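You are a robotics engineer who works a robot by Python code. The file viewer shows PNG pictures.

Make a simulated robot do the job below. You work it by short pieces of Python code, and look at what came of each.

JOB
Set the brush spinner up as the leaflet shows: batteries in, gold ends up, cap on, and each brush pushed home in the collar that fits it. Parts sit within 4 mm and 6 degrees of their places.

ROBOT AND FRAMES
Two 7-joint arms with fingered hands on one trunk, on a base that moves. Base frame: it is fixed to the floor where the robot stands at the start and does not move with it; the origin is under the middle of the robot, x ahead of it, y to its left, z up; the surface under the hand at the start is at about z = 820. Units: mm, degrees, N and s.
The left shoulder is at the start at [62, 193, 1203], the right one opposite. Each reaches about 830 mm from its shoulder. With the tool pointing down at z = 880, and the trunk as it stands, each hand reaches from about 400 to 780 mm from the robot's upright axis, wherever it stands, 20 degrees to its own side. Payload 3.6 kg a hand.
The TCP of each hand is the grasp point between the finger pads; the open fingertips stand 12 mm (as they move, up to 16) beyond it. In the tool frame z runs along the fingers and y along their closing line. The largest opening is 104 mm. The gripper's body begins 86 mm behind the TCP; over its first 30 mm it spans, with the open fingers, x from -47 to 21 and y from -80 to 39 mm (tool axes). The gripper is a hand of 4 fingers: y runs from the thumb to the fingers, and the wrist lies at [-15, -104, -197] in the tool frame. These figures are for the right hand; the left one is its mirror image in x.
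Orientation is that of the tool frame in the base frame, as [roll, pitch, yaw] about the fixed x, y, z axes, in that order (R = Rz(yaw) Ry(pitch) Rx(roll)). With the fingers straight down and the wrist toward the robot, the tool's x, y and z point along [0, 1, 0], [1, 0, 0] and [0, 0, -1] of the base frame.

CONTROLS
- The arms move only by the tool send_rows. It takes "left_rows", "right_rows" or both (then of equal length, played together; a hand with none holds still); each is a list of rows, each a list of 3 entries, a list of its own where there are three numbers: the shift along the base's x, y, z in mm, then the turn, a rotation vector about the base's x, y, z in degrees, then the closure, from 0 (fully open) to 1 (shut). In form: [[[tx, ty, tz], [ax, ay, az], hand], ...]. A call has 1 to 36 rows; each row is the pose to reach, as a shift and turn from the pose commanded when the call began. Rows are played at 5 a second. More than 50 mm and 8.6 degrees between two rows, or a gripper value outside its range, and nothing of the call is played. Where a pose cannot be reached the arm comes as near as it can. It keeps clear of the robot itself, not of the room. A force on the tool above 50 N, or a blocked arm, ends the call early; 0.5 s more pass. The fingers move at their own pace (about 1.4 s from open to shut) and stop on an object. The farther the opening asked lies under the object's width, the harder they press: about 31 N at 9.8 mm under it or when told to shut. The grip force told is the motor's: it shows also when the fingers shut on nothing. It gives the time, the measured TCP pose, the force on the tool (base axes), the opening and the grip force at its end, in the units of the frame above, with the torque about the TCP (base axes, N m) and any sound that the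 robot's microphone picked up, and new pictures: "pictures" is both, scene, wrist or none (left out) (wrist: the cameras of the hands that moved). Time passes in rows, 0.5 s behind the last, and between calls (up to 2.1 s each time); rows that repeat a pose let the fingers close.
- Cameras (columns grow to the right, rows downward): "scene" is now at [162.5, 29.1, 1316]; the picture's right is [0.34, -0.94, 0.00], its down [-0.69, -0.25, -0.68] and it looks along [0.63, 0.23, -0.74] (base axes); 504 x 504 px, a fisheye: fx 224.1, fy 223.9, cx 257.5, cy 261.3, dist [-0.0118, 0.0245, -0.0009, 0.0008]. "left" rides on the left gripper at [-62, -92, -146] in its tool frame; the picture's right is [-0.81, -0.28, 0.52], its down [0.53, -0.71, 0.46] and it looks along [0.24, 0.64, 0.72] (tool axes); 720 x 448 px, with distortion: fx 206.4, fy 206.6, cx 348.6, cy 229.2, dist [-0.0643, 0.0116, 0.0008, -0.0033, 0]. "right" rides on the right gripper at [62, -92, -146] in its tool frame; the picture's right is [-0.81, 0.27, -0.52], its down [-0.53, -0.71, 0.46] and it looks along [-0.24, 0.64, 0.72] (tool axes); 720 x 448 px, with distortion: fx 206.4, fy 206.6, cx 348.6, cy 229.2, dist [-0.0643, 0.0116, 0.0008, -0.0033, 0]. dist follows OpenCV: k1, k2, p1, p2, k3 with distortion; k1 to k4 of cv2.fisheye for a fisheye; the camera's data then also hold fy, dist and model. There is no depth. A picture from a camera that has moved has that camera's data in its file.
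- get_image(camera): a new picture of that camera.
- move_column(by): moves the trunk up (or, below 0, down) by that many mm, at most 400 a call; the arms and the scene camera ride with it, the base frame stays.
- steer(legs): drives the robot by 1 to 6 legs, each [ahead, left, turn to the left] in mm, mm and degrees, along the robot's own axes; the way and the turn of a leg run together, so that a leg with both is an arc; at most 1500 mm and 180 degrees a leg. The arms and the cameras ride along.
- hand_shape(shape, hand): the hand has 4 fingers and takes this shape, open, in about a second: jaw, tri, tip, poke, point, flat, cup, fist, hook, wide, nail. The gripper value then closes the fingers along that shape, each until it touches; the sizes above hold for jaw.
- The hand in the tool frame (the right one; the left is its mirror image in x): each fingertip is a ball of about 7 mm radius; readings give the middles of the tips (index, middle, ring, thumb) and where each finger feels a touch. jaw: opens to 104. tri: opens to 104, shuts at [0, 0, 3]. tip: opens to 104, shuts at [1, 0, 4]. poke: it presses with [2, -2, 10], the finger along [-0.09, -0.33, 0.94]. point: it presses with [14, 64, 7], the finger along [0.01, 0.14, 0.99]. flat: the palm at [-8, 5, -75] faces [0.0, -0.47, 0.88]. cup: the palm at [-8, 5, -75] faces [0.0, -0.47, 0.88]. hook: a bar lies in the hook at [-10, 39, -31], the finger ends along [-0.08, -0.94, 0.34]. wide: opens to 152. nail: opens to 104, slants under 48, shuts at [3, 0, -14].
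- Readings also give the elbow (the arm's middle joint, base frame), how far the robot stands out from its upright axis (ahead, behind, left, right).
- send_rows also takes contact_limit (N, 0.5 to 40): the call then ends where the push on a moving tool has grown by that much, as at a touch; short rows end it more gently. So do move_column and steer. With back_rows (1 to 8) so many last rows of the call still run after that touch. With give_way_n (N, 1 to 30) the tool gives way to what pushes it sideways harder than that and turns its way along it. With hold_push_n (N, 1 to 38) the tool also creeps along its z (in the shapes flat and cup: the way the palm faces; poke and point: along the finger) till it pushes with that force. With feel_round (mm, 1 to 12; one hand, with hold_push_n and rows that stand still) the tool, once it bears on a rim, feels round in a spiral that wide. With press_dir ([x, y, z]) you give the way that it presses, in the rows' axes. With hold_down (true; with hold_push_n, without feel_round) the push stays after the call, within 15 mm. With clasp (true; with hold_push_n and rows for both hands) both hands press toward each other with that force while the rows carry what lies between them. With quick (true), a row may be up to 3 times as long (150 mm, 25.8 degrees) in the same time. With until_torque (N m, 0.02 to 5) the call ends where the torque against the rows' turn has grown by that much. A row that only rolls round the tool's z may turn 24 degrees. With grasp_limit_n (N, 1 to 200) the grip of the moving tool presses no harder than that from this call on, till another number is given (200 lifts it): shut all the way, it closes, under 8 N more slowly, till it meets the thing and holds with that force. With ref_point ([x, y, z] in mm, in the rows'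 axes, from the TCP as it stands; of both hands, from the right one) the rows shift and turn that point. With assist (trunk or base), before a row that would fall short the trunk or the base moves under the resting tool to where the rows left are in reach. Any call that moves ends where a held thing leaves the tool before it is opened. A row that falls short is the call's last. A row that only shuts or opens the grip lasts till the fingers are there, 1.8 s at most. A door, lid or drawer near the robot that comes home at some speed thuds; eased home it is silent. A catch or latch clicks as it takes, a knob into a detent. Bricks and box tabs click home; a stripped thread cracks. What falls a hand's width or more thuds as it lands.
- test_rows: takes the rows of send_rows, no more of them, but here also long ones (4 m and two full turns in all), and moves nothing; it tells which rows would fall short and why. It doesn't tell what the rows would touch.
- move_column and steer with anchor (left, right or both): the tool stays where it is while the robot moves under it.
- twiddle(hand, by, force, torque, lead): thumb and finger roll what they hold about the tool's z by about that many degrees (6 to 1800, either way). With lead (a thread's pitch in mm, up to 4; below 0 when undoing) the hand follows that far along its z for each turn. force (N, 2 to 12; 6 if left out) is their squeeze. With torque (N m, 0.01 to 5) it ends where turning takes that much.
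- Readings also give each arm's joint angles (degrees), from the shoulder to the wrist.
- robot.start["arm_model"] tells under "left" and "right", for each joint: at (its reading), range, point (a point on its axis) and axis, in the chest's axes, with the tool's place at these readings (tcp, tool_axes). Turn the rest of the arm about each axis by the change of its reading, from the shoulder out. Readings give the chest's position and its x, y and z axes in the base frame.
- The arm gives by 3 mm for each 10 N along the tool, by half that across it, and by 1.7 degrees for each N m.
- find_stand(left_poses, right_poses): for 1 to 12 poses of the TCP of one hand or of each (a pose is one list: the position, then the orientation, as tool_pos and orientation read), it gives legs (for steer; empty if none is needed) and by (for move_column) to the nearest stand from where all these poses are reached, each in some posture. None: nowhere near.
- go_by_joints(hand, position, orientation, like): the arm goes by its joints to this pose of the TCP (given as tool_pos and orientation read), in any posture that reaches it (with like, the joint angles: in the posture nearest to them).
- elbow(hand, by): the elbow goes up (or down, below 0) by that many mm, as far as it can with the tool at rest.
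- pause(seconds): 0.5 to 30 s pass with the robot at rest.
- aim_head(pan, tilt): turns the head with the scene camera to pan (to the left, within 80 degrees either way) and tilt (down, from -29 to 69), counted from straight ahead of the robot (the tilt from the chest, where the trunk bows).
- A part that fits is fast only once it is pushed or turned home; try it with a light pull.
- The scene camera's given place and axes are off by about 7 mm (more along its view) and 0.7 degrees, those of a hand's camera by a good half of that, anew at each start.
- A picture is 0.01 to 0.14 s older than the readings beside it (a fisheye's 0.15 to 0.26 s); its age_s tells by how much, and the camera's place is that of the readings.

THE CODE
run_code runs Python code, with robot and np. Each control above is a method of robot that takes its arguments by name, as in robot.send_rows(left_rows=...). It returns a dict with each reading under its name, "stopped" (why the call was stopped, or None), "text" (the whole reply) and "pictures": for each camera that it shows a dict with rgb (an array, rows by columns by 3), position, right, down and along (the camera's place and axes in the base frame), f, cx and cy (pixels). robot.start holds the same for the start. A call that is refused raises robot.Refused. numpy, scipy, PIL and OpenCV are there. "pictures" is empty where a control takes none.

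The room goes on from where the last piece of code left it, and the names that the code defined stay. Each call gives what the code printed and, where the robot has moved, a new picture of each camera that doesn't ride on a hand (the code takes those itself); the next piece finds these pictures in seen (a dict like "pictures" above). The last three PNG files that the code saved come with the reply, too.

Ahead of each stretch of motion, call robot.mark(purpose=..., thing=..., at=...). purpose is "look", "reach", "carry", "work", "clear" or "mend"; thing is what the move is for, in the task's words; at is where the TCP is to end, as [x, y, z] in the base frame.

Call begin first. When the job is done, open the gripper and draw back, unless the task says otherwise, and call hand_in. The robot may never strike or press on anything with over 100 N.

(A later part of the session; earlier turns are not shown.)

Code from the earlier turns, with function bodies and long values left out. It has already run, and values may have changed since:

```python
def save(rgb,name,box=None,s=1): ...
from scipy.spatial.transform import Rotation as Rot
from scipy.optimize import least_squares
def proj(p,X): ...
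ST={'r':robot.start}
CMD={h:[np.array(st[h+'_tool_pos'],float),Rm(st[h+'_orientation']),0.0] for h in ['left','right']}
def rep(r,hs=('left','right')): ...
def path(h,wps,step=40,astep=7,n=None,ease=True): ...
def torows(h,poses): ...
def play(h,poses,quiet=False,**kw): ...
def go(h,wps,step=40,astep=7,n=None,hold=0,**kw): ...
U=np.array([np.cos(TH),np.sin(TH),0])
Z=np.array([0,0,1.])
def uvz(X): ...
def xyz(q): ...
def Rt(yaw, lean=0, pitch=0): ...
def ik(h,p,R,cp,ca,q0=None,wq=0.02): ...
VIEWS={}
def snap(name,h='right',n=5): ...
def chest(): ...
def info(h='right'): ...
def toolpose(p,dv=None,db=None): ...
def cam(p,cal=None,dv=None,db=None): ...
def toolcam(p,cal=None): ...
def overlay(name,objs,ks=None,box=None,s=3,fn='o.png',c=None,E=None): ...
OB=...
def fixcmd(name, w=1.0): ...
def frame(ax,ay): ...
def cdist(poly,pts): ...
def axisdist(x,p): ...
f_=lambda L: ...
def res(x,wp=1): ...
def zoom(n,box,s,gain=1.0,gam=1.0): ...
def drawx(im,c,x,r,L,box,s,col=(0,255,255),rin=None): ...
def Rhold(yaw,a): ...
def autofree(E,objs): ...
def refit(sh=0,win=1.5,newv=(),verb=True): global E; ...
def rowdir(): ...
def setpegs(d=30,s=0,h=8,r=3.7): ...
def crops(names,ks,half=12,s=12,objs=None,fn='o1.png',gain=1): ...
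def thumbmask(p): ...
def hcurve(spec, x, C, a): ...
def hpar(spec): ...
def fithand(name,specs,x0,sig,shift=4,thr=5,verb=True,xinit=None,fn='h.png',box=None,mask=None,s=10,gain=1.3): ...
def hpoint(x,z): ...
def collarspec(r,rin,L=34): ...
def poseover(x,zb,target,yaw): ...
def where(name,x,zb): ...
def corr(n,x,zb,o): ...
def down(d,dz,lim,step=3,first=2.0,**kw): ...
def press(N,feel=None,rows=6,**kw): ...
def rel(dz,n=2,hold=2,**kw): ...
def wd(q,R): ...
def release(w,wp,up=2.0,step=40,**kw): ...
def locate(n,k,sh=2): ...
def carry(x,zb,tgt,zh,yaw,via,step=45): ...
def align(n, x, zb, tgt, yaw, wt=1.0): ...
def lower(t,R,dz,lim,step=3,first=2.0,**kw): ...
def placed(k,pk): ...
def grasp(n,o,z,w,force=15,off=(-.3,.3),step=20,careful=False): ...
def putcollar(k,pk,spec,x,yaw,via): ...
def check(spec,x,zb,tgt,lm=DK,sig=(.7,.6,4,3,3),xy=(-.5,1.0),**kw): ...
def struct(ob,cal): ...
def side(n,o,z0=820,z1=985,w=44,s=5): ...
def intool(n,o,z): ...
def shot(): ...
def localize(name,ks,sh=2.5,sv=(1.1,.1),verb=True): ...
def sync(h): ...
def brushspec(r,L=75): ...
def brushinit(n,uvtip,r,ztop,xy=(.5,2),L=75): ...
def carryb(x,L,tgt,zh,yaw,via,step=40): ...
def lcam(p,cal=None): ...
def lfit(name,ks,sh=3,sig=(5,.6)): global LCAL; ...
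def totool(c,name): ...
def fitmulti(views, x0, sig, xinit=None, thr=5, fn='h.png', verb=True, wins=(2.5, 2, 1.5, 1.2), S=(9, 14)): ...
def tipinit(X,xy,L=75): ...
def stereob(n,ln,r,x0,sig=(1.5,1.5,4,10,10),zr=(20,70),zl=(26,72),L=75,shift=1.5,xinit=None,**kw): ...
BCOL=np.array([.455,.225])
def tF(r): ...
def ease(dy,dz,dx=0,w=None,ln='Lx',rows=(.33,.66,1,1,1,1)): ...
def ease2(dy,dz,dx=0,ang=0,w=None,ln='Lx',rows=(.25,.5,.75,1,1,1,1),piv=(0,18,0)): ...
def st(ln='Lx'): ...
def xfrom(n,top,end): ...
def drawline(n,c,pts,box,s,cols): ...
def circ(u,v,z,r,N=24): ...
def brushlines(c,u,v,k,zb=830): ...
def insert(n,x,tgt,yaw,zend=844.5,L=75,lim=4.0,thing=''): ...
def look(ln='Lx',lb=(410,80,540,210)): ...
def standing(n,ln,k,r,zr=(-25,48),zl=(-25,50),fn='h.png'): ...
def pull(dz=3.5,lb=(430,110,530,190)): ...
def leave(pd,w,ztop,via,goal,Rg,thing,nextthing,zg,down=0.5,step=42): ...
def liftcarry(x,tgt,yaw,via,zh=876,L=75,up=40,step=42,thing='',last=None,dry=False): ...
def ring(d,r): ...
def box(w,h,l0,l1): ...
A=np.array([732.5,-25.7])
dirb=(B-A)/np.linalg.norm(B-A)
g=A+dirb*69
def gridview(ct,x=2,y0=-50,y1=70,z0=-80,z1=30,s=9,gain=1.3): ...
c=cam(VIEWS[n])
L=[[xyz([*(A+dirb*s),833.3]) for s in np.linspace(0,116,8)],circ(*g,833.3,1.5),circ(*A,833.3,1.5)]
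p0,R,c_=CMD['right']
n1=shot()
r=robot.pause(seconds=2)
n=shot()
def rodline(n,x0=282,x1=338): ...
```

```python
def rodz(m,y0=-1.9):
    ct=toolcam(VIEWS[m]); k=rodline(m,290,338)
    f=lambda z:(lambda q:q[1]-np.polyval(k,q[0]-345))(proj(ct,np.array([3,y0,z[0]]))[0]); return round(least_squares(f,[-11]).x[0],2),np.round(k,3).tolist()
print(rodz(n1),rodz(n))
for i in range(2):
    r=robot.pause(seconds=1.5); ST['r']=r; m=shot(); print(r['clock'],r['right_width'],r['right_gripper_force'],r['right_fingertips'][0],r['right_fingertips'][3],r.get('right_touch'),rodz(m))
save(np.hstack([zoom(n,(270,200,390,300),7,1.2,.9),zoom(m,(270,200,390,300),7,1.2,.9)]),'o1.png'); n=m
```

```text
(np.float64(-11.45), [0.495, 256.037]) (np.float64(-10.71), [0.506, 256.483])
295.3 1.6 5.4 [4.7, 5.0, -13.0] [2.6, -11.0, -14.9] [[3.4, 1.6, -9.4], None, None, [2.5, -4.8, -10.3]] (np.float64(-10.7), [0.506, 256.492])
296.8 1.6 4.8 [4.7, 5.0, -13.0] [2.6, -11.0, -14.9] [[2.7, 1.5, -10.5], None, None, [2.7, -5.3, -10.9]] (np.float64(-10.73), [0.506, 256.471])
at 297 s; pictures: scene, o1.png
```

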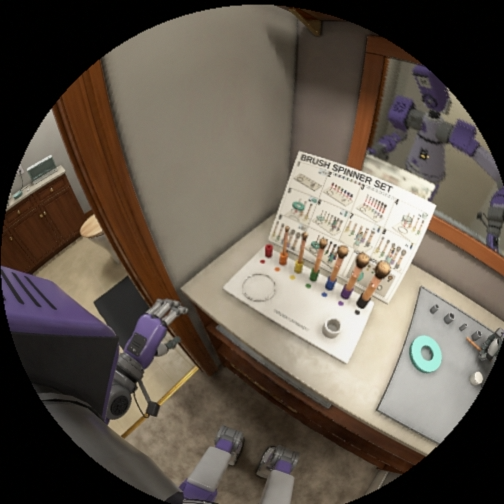

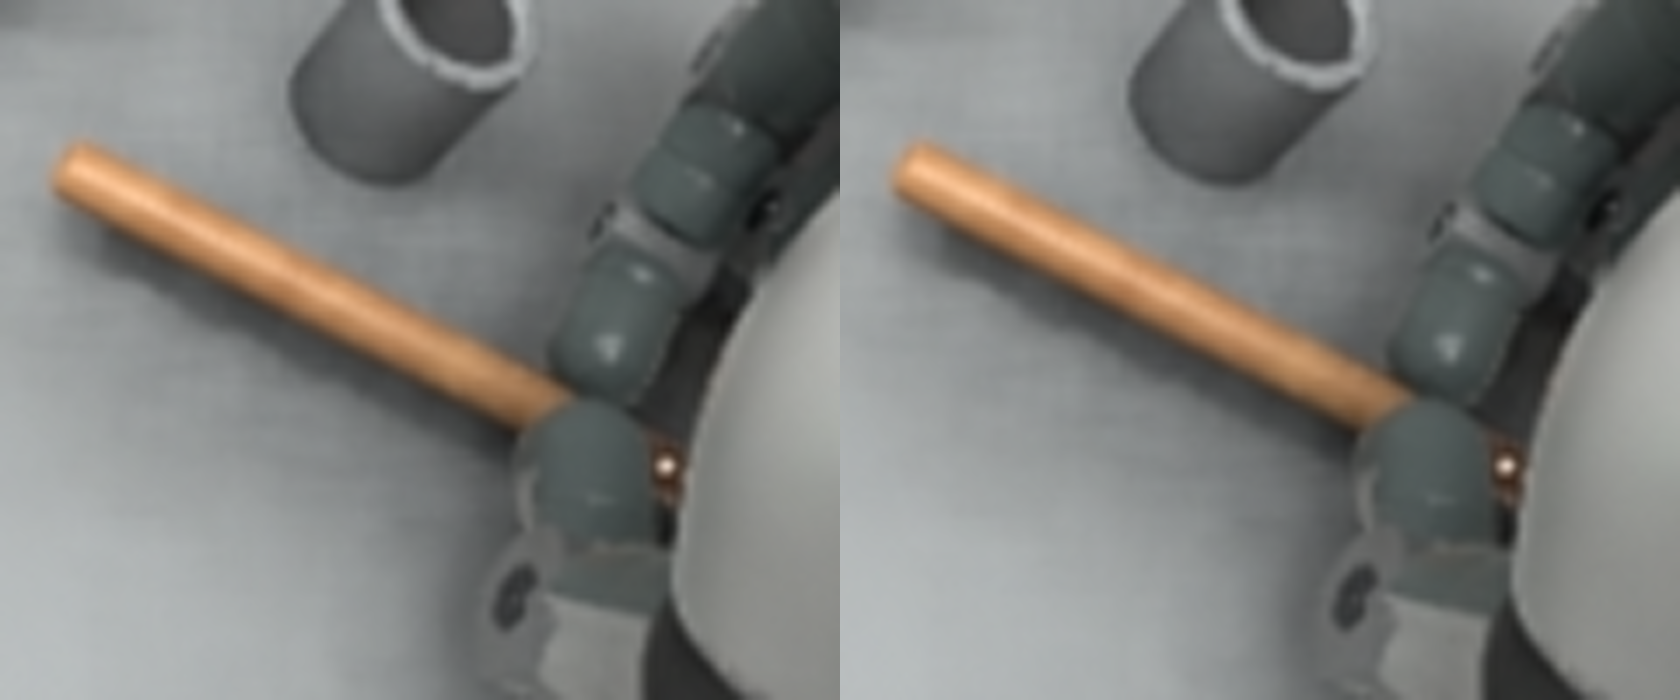

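```python
ct=toolcam(VIEWS[n]); P_=np.array([3,-1.9,-10.7]); Lp=64.8
# end-face centre in the picture
k=rodline(n,290,338); uvE=np.array([280.3,np.polyval(k,280.3-345)])
def dvec(a): return np.array([np.cos(a[0])*np.cos(a[1]),np.sin(a[0])*np.cos(a[1]),np.sin(a[1])])
m0='R96'; c0=toolcam(VIEWS[m0]); E0=intool(m0,dict(u=A[0]+.8,v=A[1]),833.3); print('on mat: end',E0,'pix',proj(c0,E0),'len',np.linalg.norm(E0-[3,-1,-11.4]))
s=least_squares(lambda a:proj(ct,P_+Lp*dvec(a))[0]-uvE,[.1,0]); d_rod=dvec(s.x); print(np.degrees(s.x),P_+Lp*d_rod)
L=[[P_+d_rod*q for q in np.linspace(-50,Lp,9)]]
save(drawline(n,ct,L,(270,200,390,300),10,[(0,255,0)]),'o1.png')
def Rrod(yaw,d):
    k=np.cross(d,[1,0,0.]); s_=np.linalg.norm(k); return Rt(yaw,-90)@Rot.from_rotvec(k/s_*np.arcsin(s_)).as_matrix()
Rf=Rrod(82,d_rod); tf=xyz([632.7,630,878])-Rf@(P_+Lp*d_rod); print(Rf@d_rod,uvz(tf),'cam low z',(tf+Rf@[80,-105,-165])[2]-31)
wp=[(xyz([717,-90,880]),Rt(-19),None),(xyz([700,0,940]),Rt(-5,-6),None),(xyz([645,170,985]),Rt(20,-22),None),(xyz([592,340,990]),Rt(47,-47),None),(xyz([582,490,985]),Rt(70,-74,-4),None),(xyz([592,598,965]),Rf,None),(tf-U*18+Z*3,Rf,None),(tf,Rf,None)]
ps=path('right',wp,38,6.5); print(len(ps)); print(robot.test_rows(right_rows=torows('right',ps))['text'])
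cp,ca=chest()[:2]; q_=ST['r']['right_joint angles']
for p in ps[::2]:
    q_,e_,el=ik('right',p[0],p[1],cp,ca,q_); print(np.round(uvz(p[0])).astype(int).tolist(),'wr',np.round(uvz(p[0]+p[1]@[-15,-104,-197])).astype(int).tolist(),'el',np.round(el).astype(int).tolist(),np.round(q_).astype(int).tolist(),round(e_,2))
```

```text
on mat: end [ 66.8  -9.1 -11.7] pix [[282.1 225. ]] len 64.3365416727663
[-5.  1.] [67.5 -7.5 -9.5]
[-0. -0. -1.] [643.6 630.1 945.8] cam low z 828.9441262574849
27
every row is in reach
right fingertips at the last pose, as now bent (base frame): [[492.0, 750.0, 941.0], [450.0, 737.0, 955.0], [444.0, 733.0, 971.0], [492.0, 732.0, 941.0]]
[719, -93, 856] wr [616, -73, 1053] el [380, -80, 1155] [42, 82, -38, 91, 48, -47, 61] 0.0
[711, -61, 912] wr [608, -43, 1109] el [377, -86, 1185] [53, 88, -43, 100, 51, -53, 58] 0.0
[697, 11, 944] wr [593, 27, 1141] el [390, -76, 1181] [75, 85, -59, 112, 49, -64, 55] 0.0
[676, 80, 968] wr [566, 99, 1162] el [414, -55, 1179] [92, 79, -74, 122, 45, -75, 55] 0.0
[652, 149, 983] wr [536, 170, 1173] el [449, -15, 1187] [107, 70, -87, 128, 43, -84, 56] 0.0
[631, 212, 987] wr [499, 235, 1166] el [483, 44, 1202] [116, 58, -99, 132, 39, -91, 59] 0.01
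[610, 271, 989] wr [460, 293, 1154] el [505, 121, 1228] [123, 43, -110, 133, 37, -96, 64] 0.01
[594, 328, 990] wr [428, 345, 1139] el [503, 204, 1256] [128, 27, -117, 131, 37, -98, 66] 0.01
[586, 385, 989] wr [400, 394, 1113] el [481, 283, 1267] [130, 12, -122, 125, 36, -100, 67] 0.01
[582, 442, 988] wr [380, 437, 1083] el [460, 333, 1240] [124, 2, -122, 116, 28, -104, 58] 0.01
[582, 500, 984] wr [370, 475, 1049] el [428, 296, 1037] [83, 6, -90, 106, -21, -102, 6] 0.02
[587, 562, 974] wr [373, 505, 1004] el [359, 296, 968] [65, -1, -77, 94, -45, -78, -6] 0.0
[610, 622, 955] wr [400, 546, 964] el [356, 333, 991] [70, -7, -83, 75, -49, -68, 7] 0.0
[644, 630, 946] wr [434, 553, 955] el [362, 346, 1007] [74, -8, -84, 66, -47, -64, 13] 0.0
at 297 s; pictures: scene, o1.png
```

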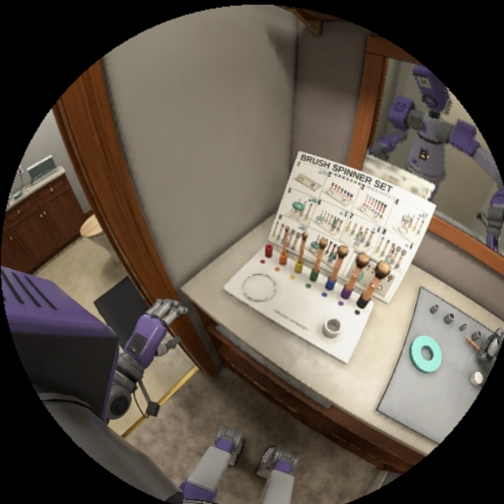

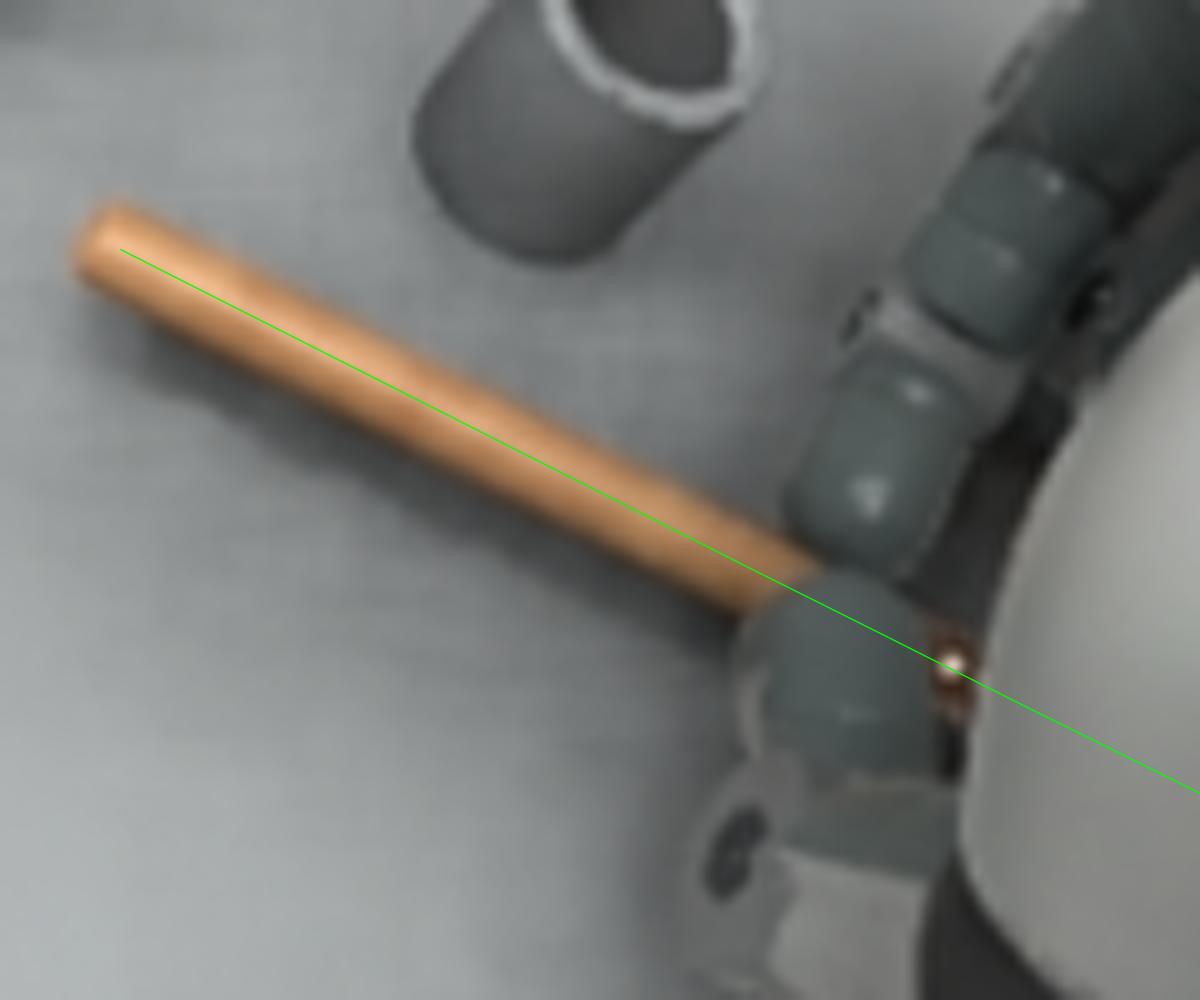

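```python
uvE=np.array([279.2,np.polyval(k,279.2-345)]); Lp=65.3
s=least_squares(lambda a:proj(ct,P_+Lp*dvec(a))[0]-uvE,[.1,0]); d_rod=dvec(s.x); print(np.degrees(s.x),P_+Lp*d_rod)
dmix=dvec(np.array([s.x[0]*.6,s.x[1]]))
Rf=Rrod(82,dmix); tf=xyz([632.7,630,880])-Rf@(P_+Lp*d_rod); print(uvz(Rf@d_rod)*57.3,uvz(tf),'cam low z',(tf+Rf@[80,-105,-165])[2]-33)
wp=[(xyz([717,-90,880]),Rt(-19),None),(xyz([700,0,940]),Rt(-5,-6),None),(xyz([645,170,985]),Rt(20,-22),None),(xyz([595,340,990]),Rt(47,-47),None),(xyz([588,490,988]),Rt(70,-74,-2),None),(xyz([596,598,968]),Rf,None),(tf-U*18+Z*3,Rf,None),(tf,Rf,None)]
ps=path('right',wp,36,6); tx=robot.test_rows(right_rows=torows('right',ps))['text']; print(len(ps),tx)
if tx.startswith('every'):
    r=play('right',ps); info()
    n=shot(); snap('Lx','left',6)
    save(zoom(n,(0,0,720,448),2,1.1,.9),'o1.png'); save(zoom('Lx',(340,40,640,260),4),'o2.png')
```

```text
[-5.1  0.9] [68.  -7.7 -9.7]
[ -0.3  -2.  -57.3] [643.9 632.5 948.2] cam low z 832.3088987458489
28 every row is in reach
right fingertips at the last pose, as now bent (base frame): [[492.0, 752.0, 943.0], [450.0, 740.0, 957.0], [444.0, 736.0, 973.0], [492.0, 735.0, 944.0]]
t 302.9 stopped None []
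  right [508.3, 746.1, 950.0] [110.5, 86.8, 114.1] F [-0.4, -0.6, 0.2] T [0.02, 0.0, -0.01] w 1.4 g 4.9 elb [380.5, 359.8, 1032.7]
tcp [644.6 632.  950. ] cmd [643.9 632.5 948.2] elbow [ 443.6  278.3 1032.7] q [81.2, -8.3, -93.7, 66.4, -37.3, -68.2, 15.7] tips [[4.7, 5.0, -13.0], [-8.7, -2.7, -56.2], [-25.0, -4.9, -63.8], [2.6, -11.0, -14.9]] {'right_touch': [[1.1, 1.5, -9.2], None, None, [0.7, -4.9, -9.6]]}
at 303 s; pictures: scene, o1.png, o2.png
```

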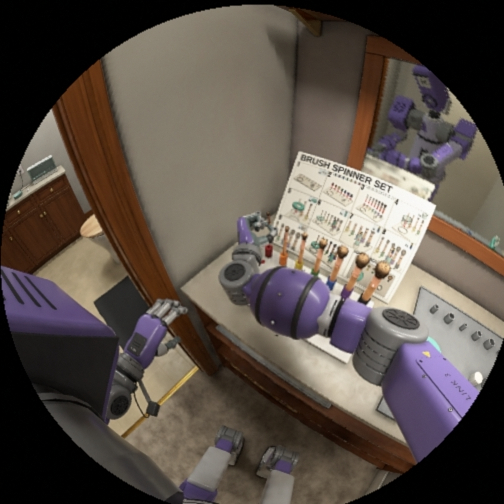

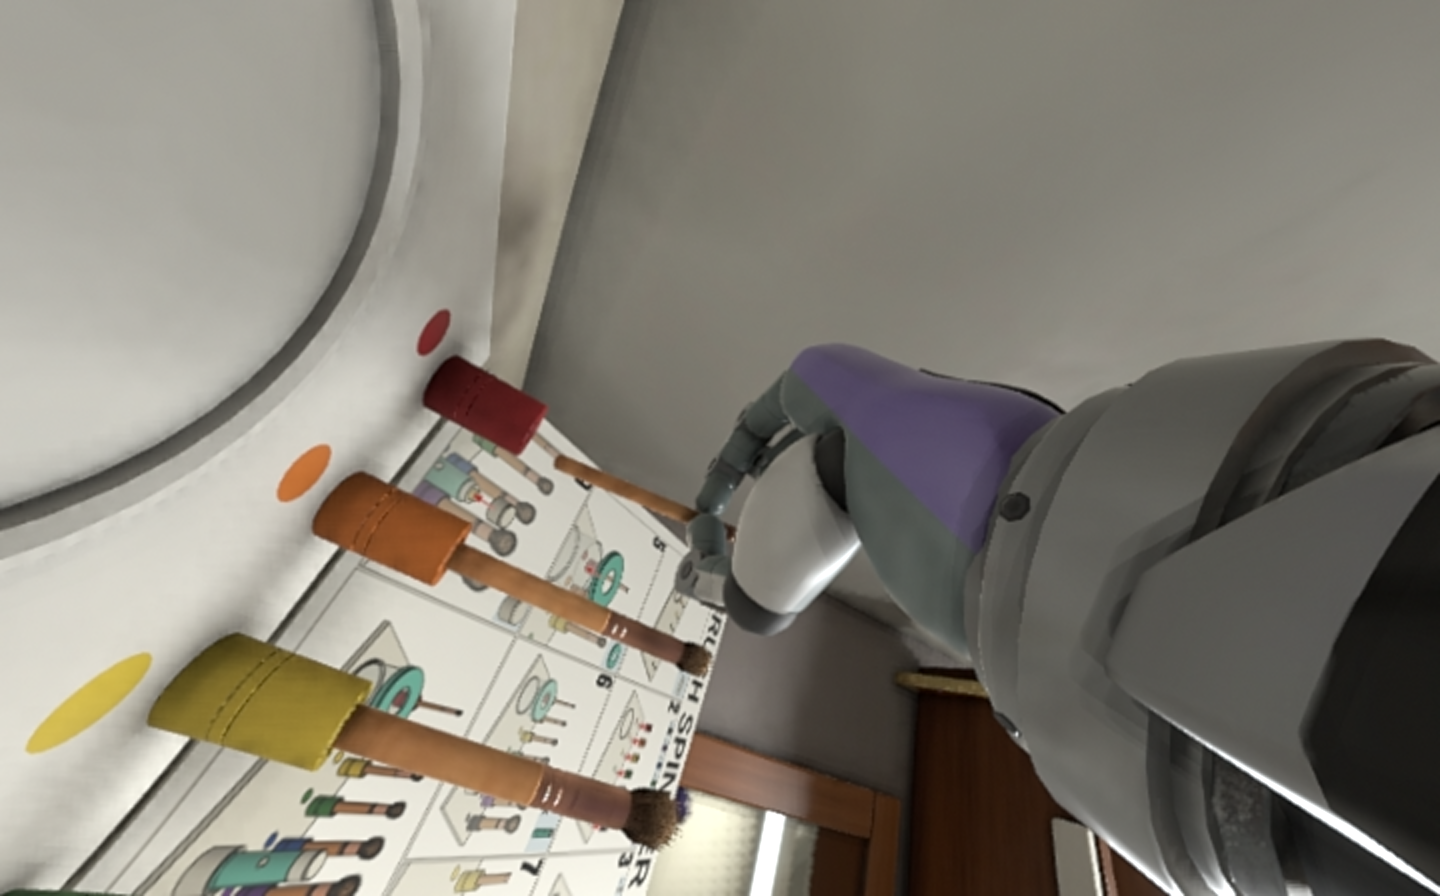

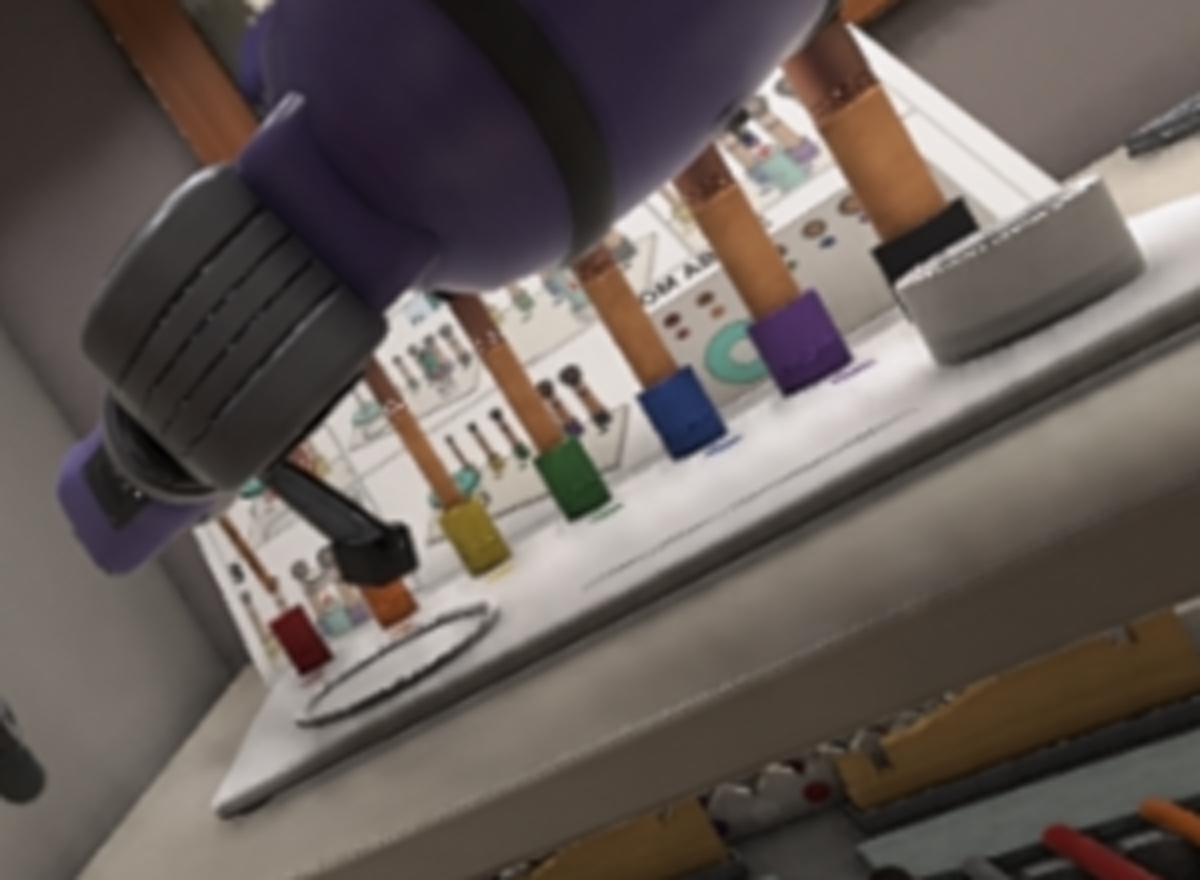

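```python
localize(n,['dY','dO','dR','red','orange','yellow'],sh=4); _=lfit('Lx',['red','yellow','green','blue','purple'])
overlay(n,OB,['dY','dO','dR','red','orange','yellow'],box=(0,130,380,420),s=4,fn='o1.png')
def tov(c,O,Rv):
    c=dict(c); c['position']=Rv.T@(np.array(c['position'])-O)
    for k in('right','down','along'): c[k]=Rv.T@np.array(c[k])
    return c
def rodfit(n,ln,r=3.3,sig=(1.2,1.2,1.0,4,4),shift=2,zr=(22,70),zl=(36,68)):
    t,R=toolpose(VIEWS[n]); Rv=Rt(0); O=xyz([632.7,630,0]); E=t+R@(P_+Lp*d_rod); O[2]=E[2]+75
    a=Rv.T@(t+R@(P_+(Lp-75)*d_rod)-O); b=Rv.T@(E-O)
    x0=least_squares(lambda x:np.r_[hpoint(x,0)[0]-a,hpoint(x,75)[0]-b],[0,0,0,0,0]).x
    sr=[('l',r,*zr),('r',r,*zr),('near',r-.5,75)]; sl=[('l',r,*zl),('r',r,*zl)]
    x=fitmulti([(tov(cam(VIEWS[n]),O,Rv),sr,None,shift),(tov(lcam(VIEWS[ln]),O,Rv),sl,None,shift)],x0,list(sig),col=BCOL)
    e,ax=hpoint(x,75); e=O+Rv@e; ax=Rv@ax
    print('prior end',uvz(E),'fit end',uvz(e),'tilt',np.round(np.degrees(uvz(ax)[:2]),1).tolist(),'in tool',R.T@(e-t),R.T@ax*57.3)
    return R.T@(e-t),R.T@ax
Et,dt_=rodfit(n,'Lx')
t,R=toolpose(VIEWS[n]); print('cam',uvz(cam(VIEWS[n])['position']))
c=lcam(VIEWS['Lx'])
for px in [(340+372/4,40+588/4),(340+345/4,40+583/4),(340+415/4,40+570/4)]:
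    f=lambda w:proj(c,xyz([478,w[0],w[1]]))[0]-px; print(least_squares(f,[560,865]).x)
```

```text
localized on 6 [1.88, 0.43, 0.27, 0.06, 0.1, 0.0]
left cam [-1.35, 3.23, -5.78, -0.15, -0.9, -0.2] n 208 med 0.15
stereo [2.57, 3.92, -2.24, -9.98, -1.12] sd [0.6 1.  0.4 1.8 0.9] n [np.int64(64), np.int64(32)] med 0.22
prior end [634.6 630.1 881.3] fit end [649.2 631.2 881.1] tilt [9.9, -1.1] in tool [68.  -4.7  4.6] [56.1 -2.8 11.2]
cam [484.3 559.5 885.1]
[565.5 869. ]
[572.4 875.5]
[550.4 866.8]
at 303 s; pictures: o1.png, h.png
```

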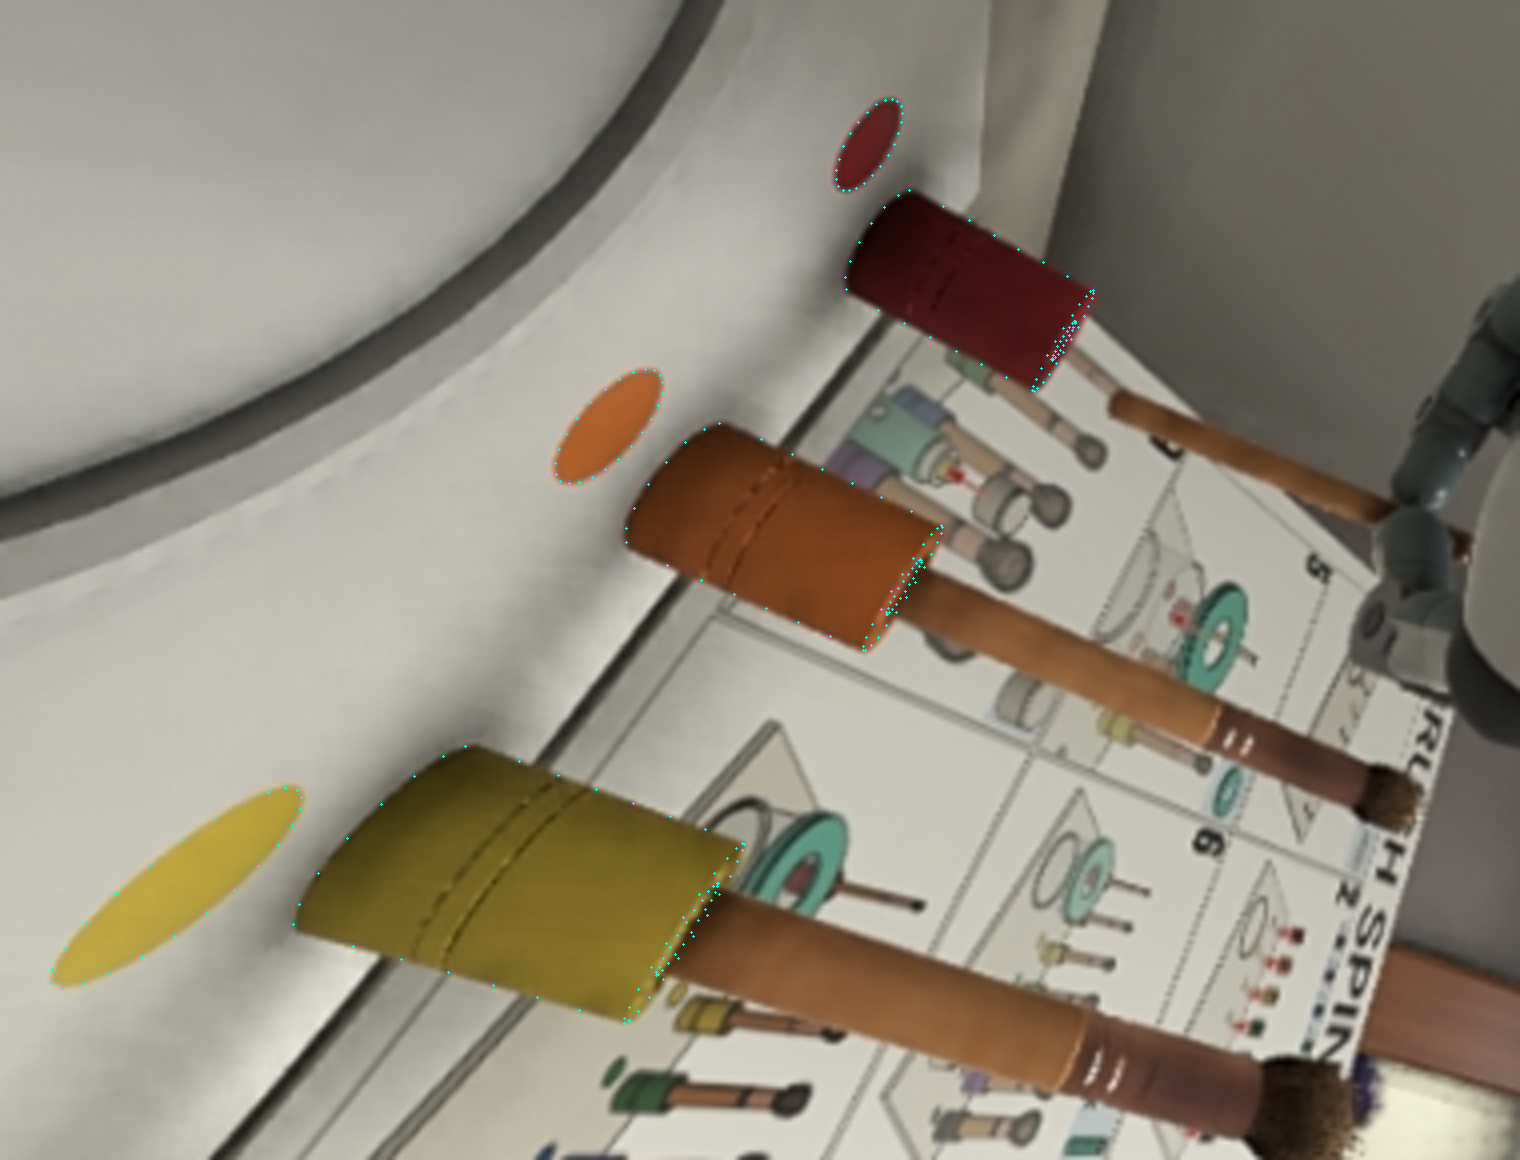

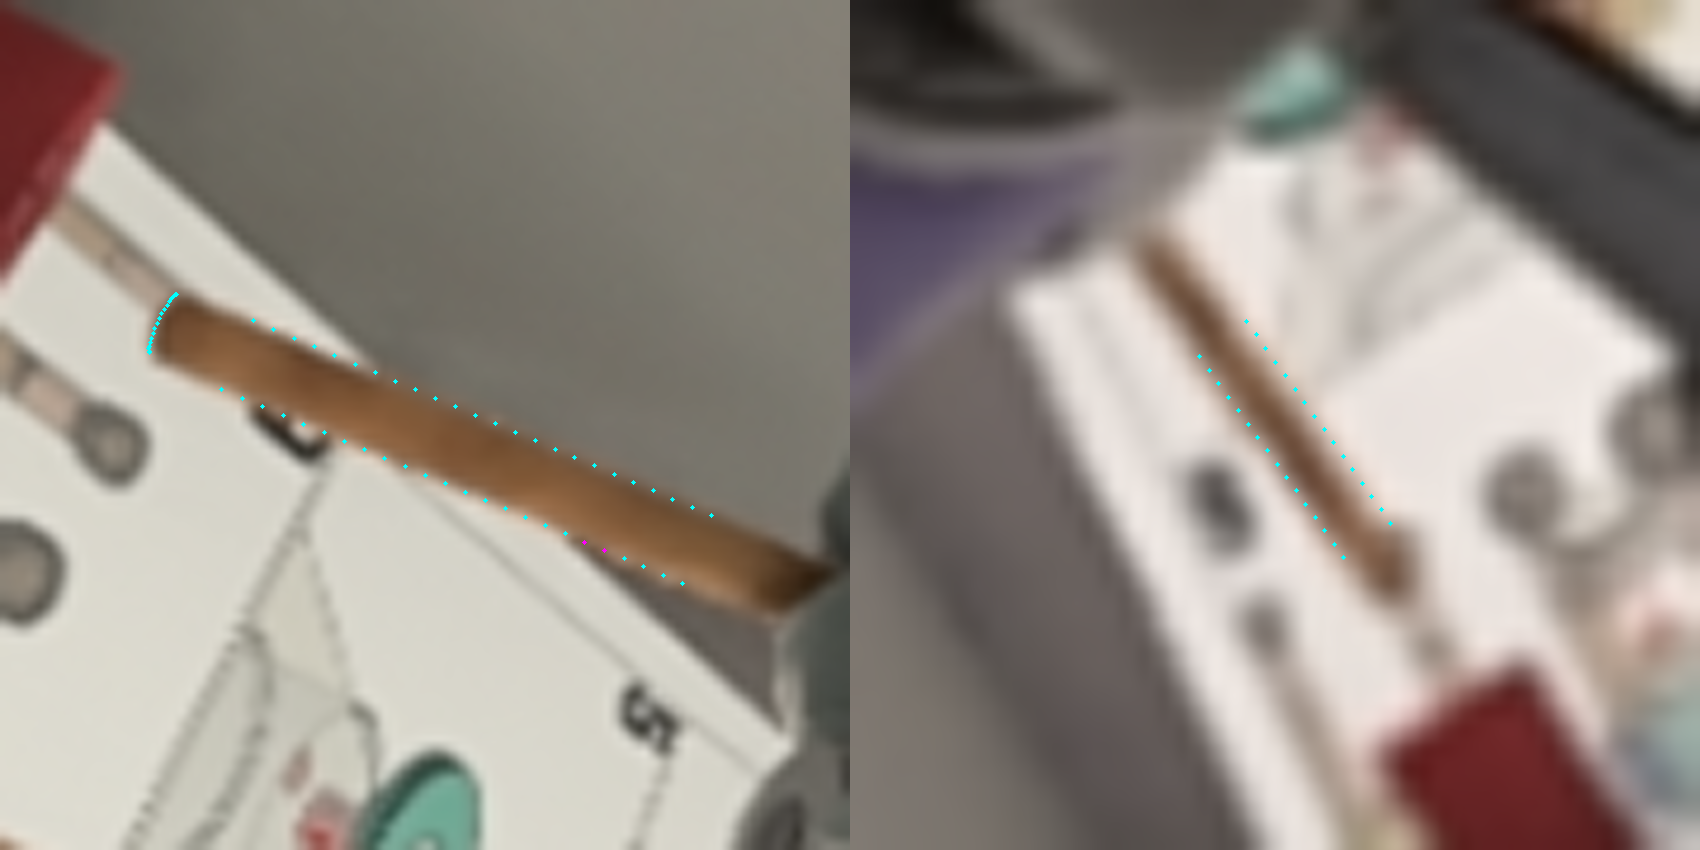

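```python
Lp_old,P_old,d_old=Lp,P_.copy(),d_rod.copy()
def setrod(Et,dt_):
    global P_,d_rod
    d_rod=dt_/np.linalg.norm(dt_); P_=Et-Lp*d_rod
setrod(Et,dt_); print(P_)
Et,dt_=rodfit(n,'Lx',sig=(3,3,1.0,10,10),shift=1,zr=(18,70),zl=(30,66)); setrod(Et,dt_); print(P_)
snap('Ly','left',12); _=lfit('Ly',['red','yellow','green','blue','purple'])
Et,dt_=rodfit(n,'Ly',sig=(3,3,1.0,10,10),shift=1,zr=(18,70),zl=(30,66)); print(Et-Lp*dt_)
overlay('Ly',OB,['red','yellow','green'],box=(385,160,475,220),s=12,fn='o1.png',c=lcam(VIEWS['Ly']))
save(np.hstack([zoom('R101',(330,230,385,285),15,1.3,.85),zoom(n,(330,230,385,285),15,1.6,.85)]),'o2.png')
```

```text
[ 4.1 -1.5 -8.1]
stereo [3.05, 5.03, -1.74, -12.23, -0.14] sd [1.  2.1 0.6 2.5 1.2] n [np.int64(66), np.int64(36)] med 0.15
prior end [649.2 631.2 881.1] fit end [653.3 632.9 881. ] tilt [12.1, -0.1] in tool [68.2 -2.5  8.4] [55.7 -1.5 13.2]
[ 4.7 -0.7 -6.7]
left cam [-1.43, 2.92, -7.19, -0.08, -1.06, -0.18] n 208 med 0.14
stereo [3.01, 5.09, -1.63, -12.88, 0.17] sd [0.9 2.1 0.7 2.4 1.2] n [np.int64(68), np.int64(36)] med 0.16
prior end [653.3 632.9 881. ] fit end [654.1 633.2 881. ] tilt [12.8, 0.2] in tool [68.2 -2.   9.2] [55.6 -1.2 13.8]
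[ 4.8 -0.7 -6.5]
at 303 s; pictures: h.png, o1.png, o2.png
```

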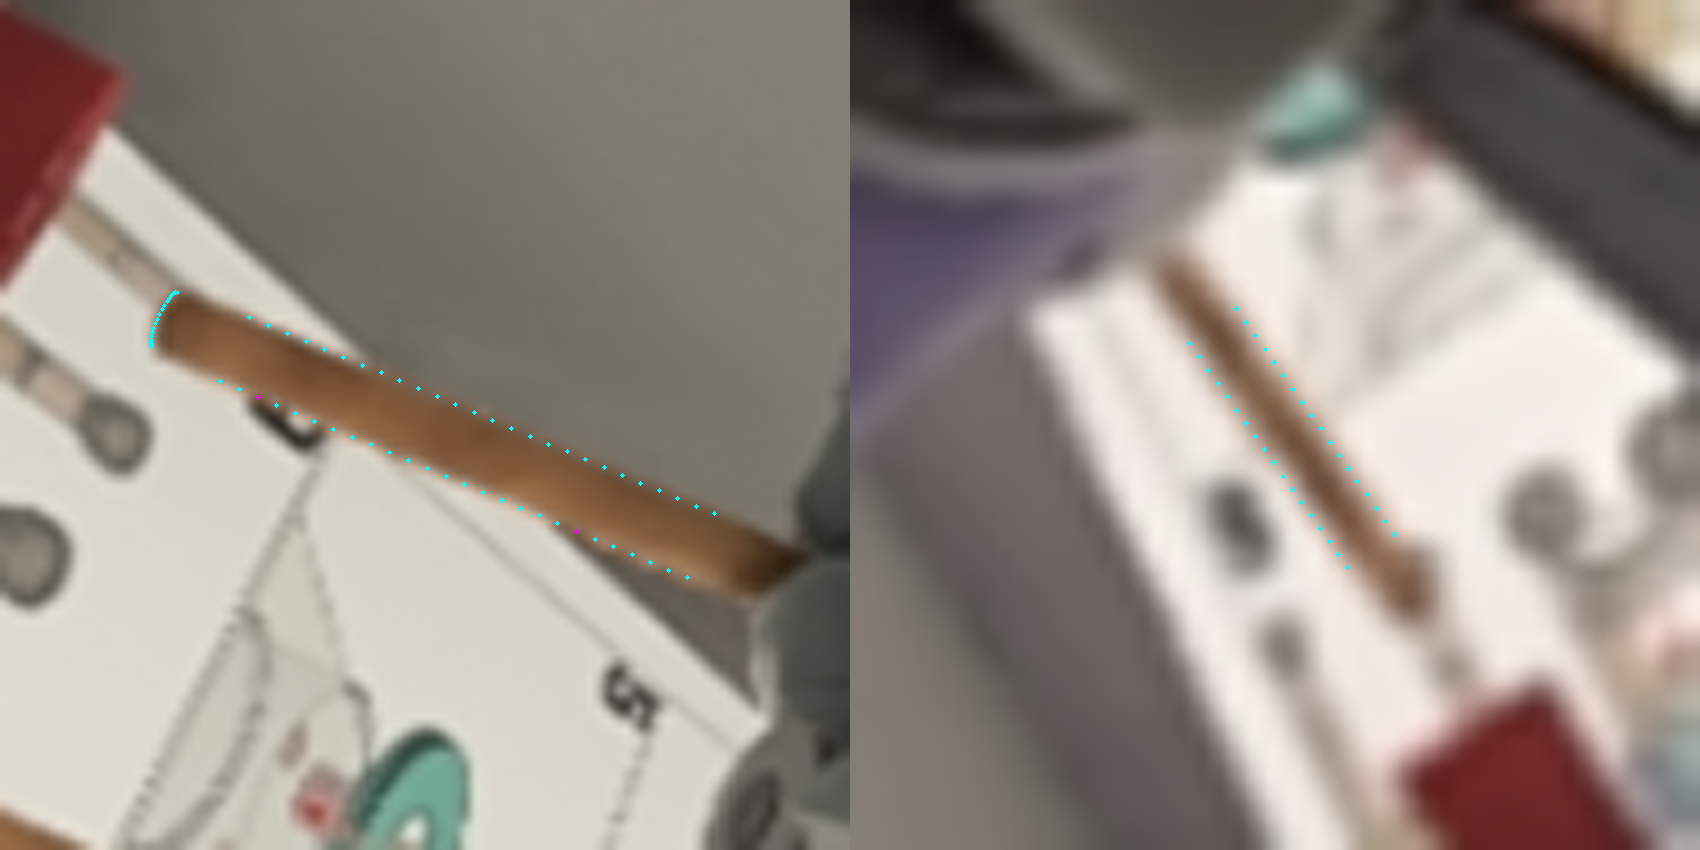

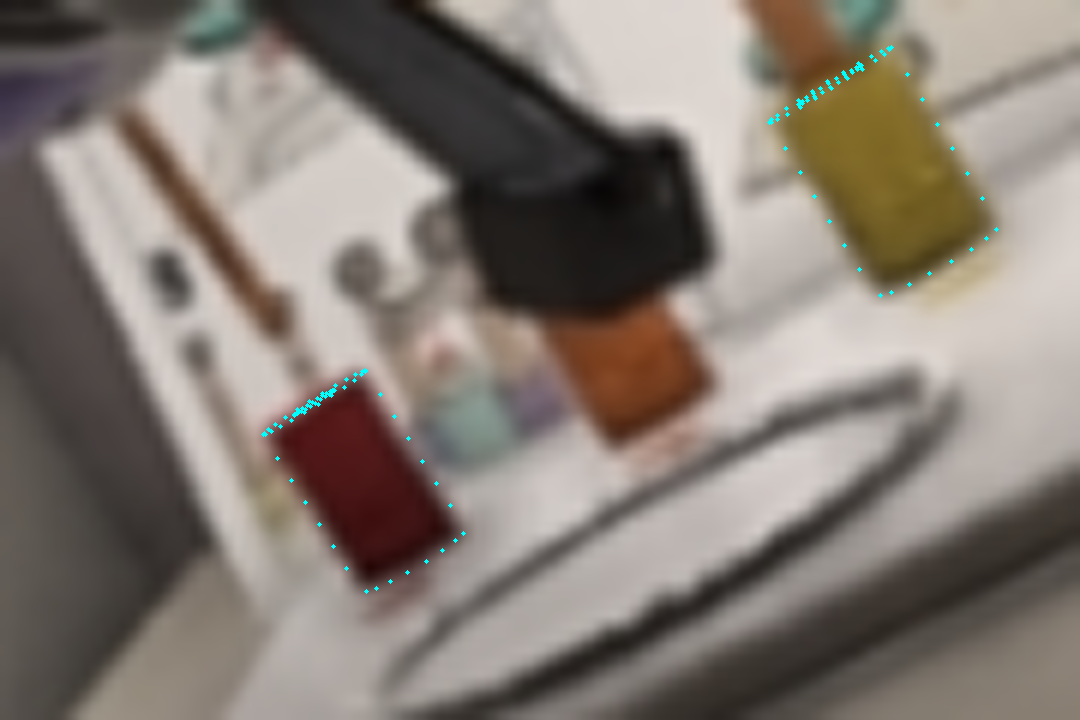

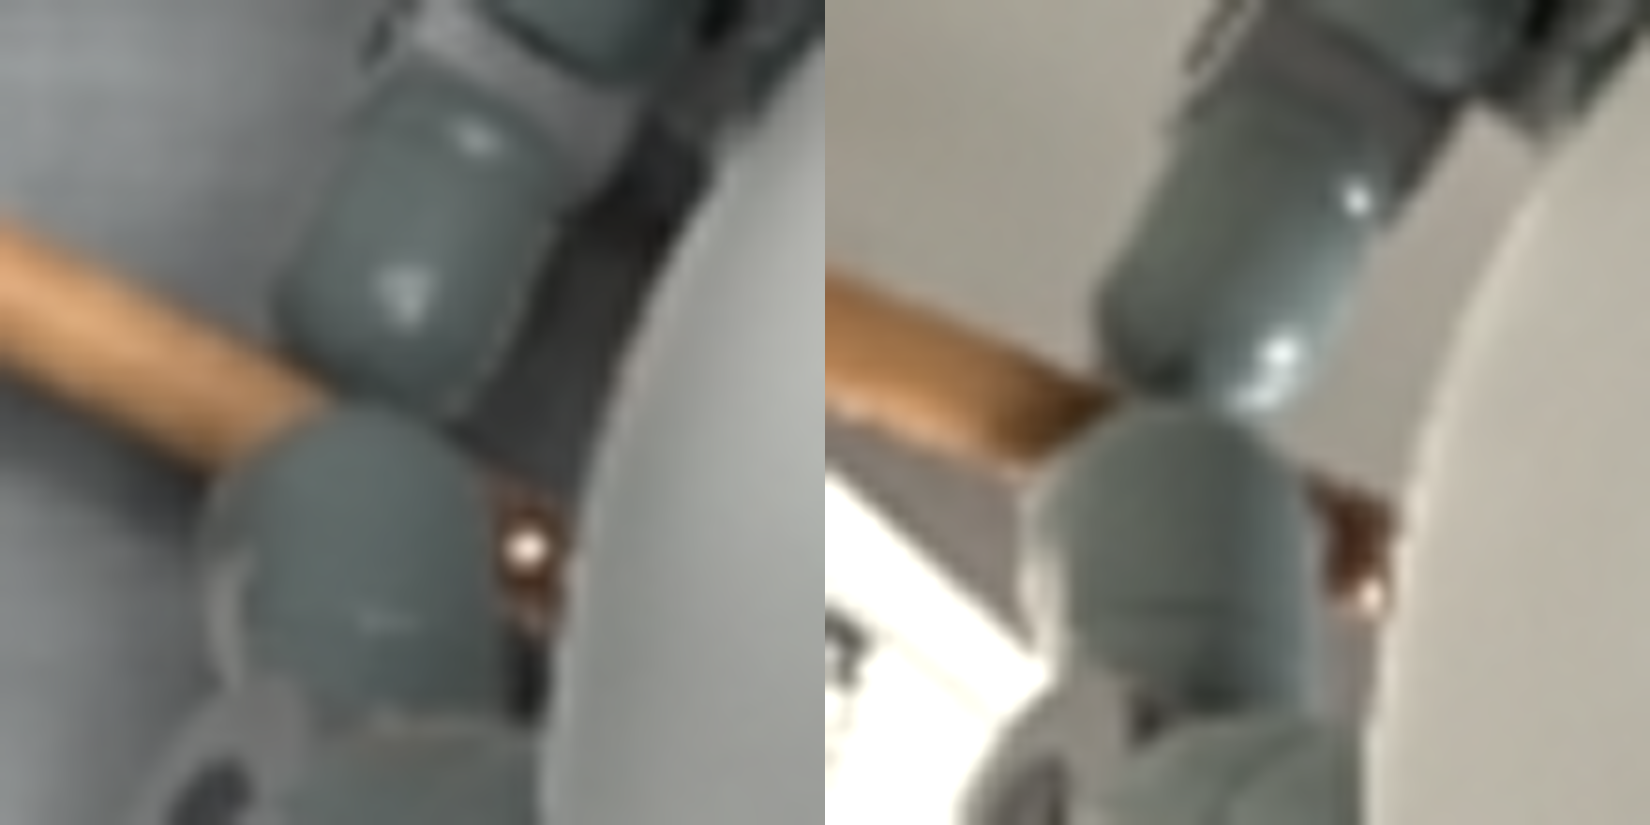

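```python
setrod((Et+np.array([68.2,-2.5,8.4]))/2,dt_+np.array([55.7,-1.5,13.2])/57.3)
def rodpose(zend,yaw=82,tg=(632.7,630.0)):
    R=Rrod(yaw,d_rod); return xyz([tg[0],tg[1],zend])-R@(P_+Lp*d_rod),R
fixcmd(n); t,R=rodpose(876); print(uvz(t))
robot.mark(purpose='work',thing='brush into the red collar',at=(t-Z*29).tolist())
r=go('right',[(t,R,None)],n=5); info()
n=shot(); snap('Lx','left',10); localize(n,['dY','dO','dR','red','orange','yellow'],sh=3); _=lfit('Lx',['red','yellow','green','blue','purple'])
Et,dt_=rodfit(n,'Lx',sig=(3,3,1.0,10,10),shift=2,zr=(18,70),zl=(30,66)); print(Et-Lp*dt_)
overlay(n,OB,['dR','red'],box=(200,140,380,290),s=7,fn='o1.png')
```

```text
offset [2.3 0.1 1.2] [0.05, 0.31, 0.26]
[640.2 629.6 944.4]
t 304.1 stopped None []
  right [501.8, 741.0, 943.1] [176.2, 76.5, 179.4] F [-0.8, -0.2, -0.4] T [0.03, 0.02, -0.03] w 1.4 g 4.9 elb [389.3, 351.6, 1037.7]
tcp [637.3 628.3 943.1] cmd [640.2 629.6 944.4] elbow [ 450.6  268.5 1037.7] q [81.4, -6.1, -87.2, 73.7, -24.2, -67.9, 8.5] tips [[4.7, 5.0, -13.0], [-8.7, -2.7, -56.2], [-25.0, -4.9, -63.8], [2.6, -11.0, -14.9]] {'right_touch': [[0.6, 1.2, -8.9], None, None, [1.6, -4.5, -8.8]]}
localized on 6 [1.68, 0.19, 0.38, 0.06, 0.07, 0.0]
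left cam [-1.67, 2.51, -8.35, -0.07, -1.2, -0.15] n 207 med 0.14
stereo [-0.32, -1.05, -3.47, 0.45, -0.73] sd [1.1 2.3 0.5 3.1 1.4] n [np.int64(69), np.int64(35)] med 0.16
prior end [631.4 629.  874.7] fit end [631.1 628.8 874.7] tilt [-0.5, -0.7] in tool [68.3 -2.5  8.5] [55.7 -1.8 13.1]
[ 4.8 -0.5 -6.4]
at 304 s; pictures: scene, h.png, o1.png
```

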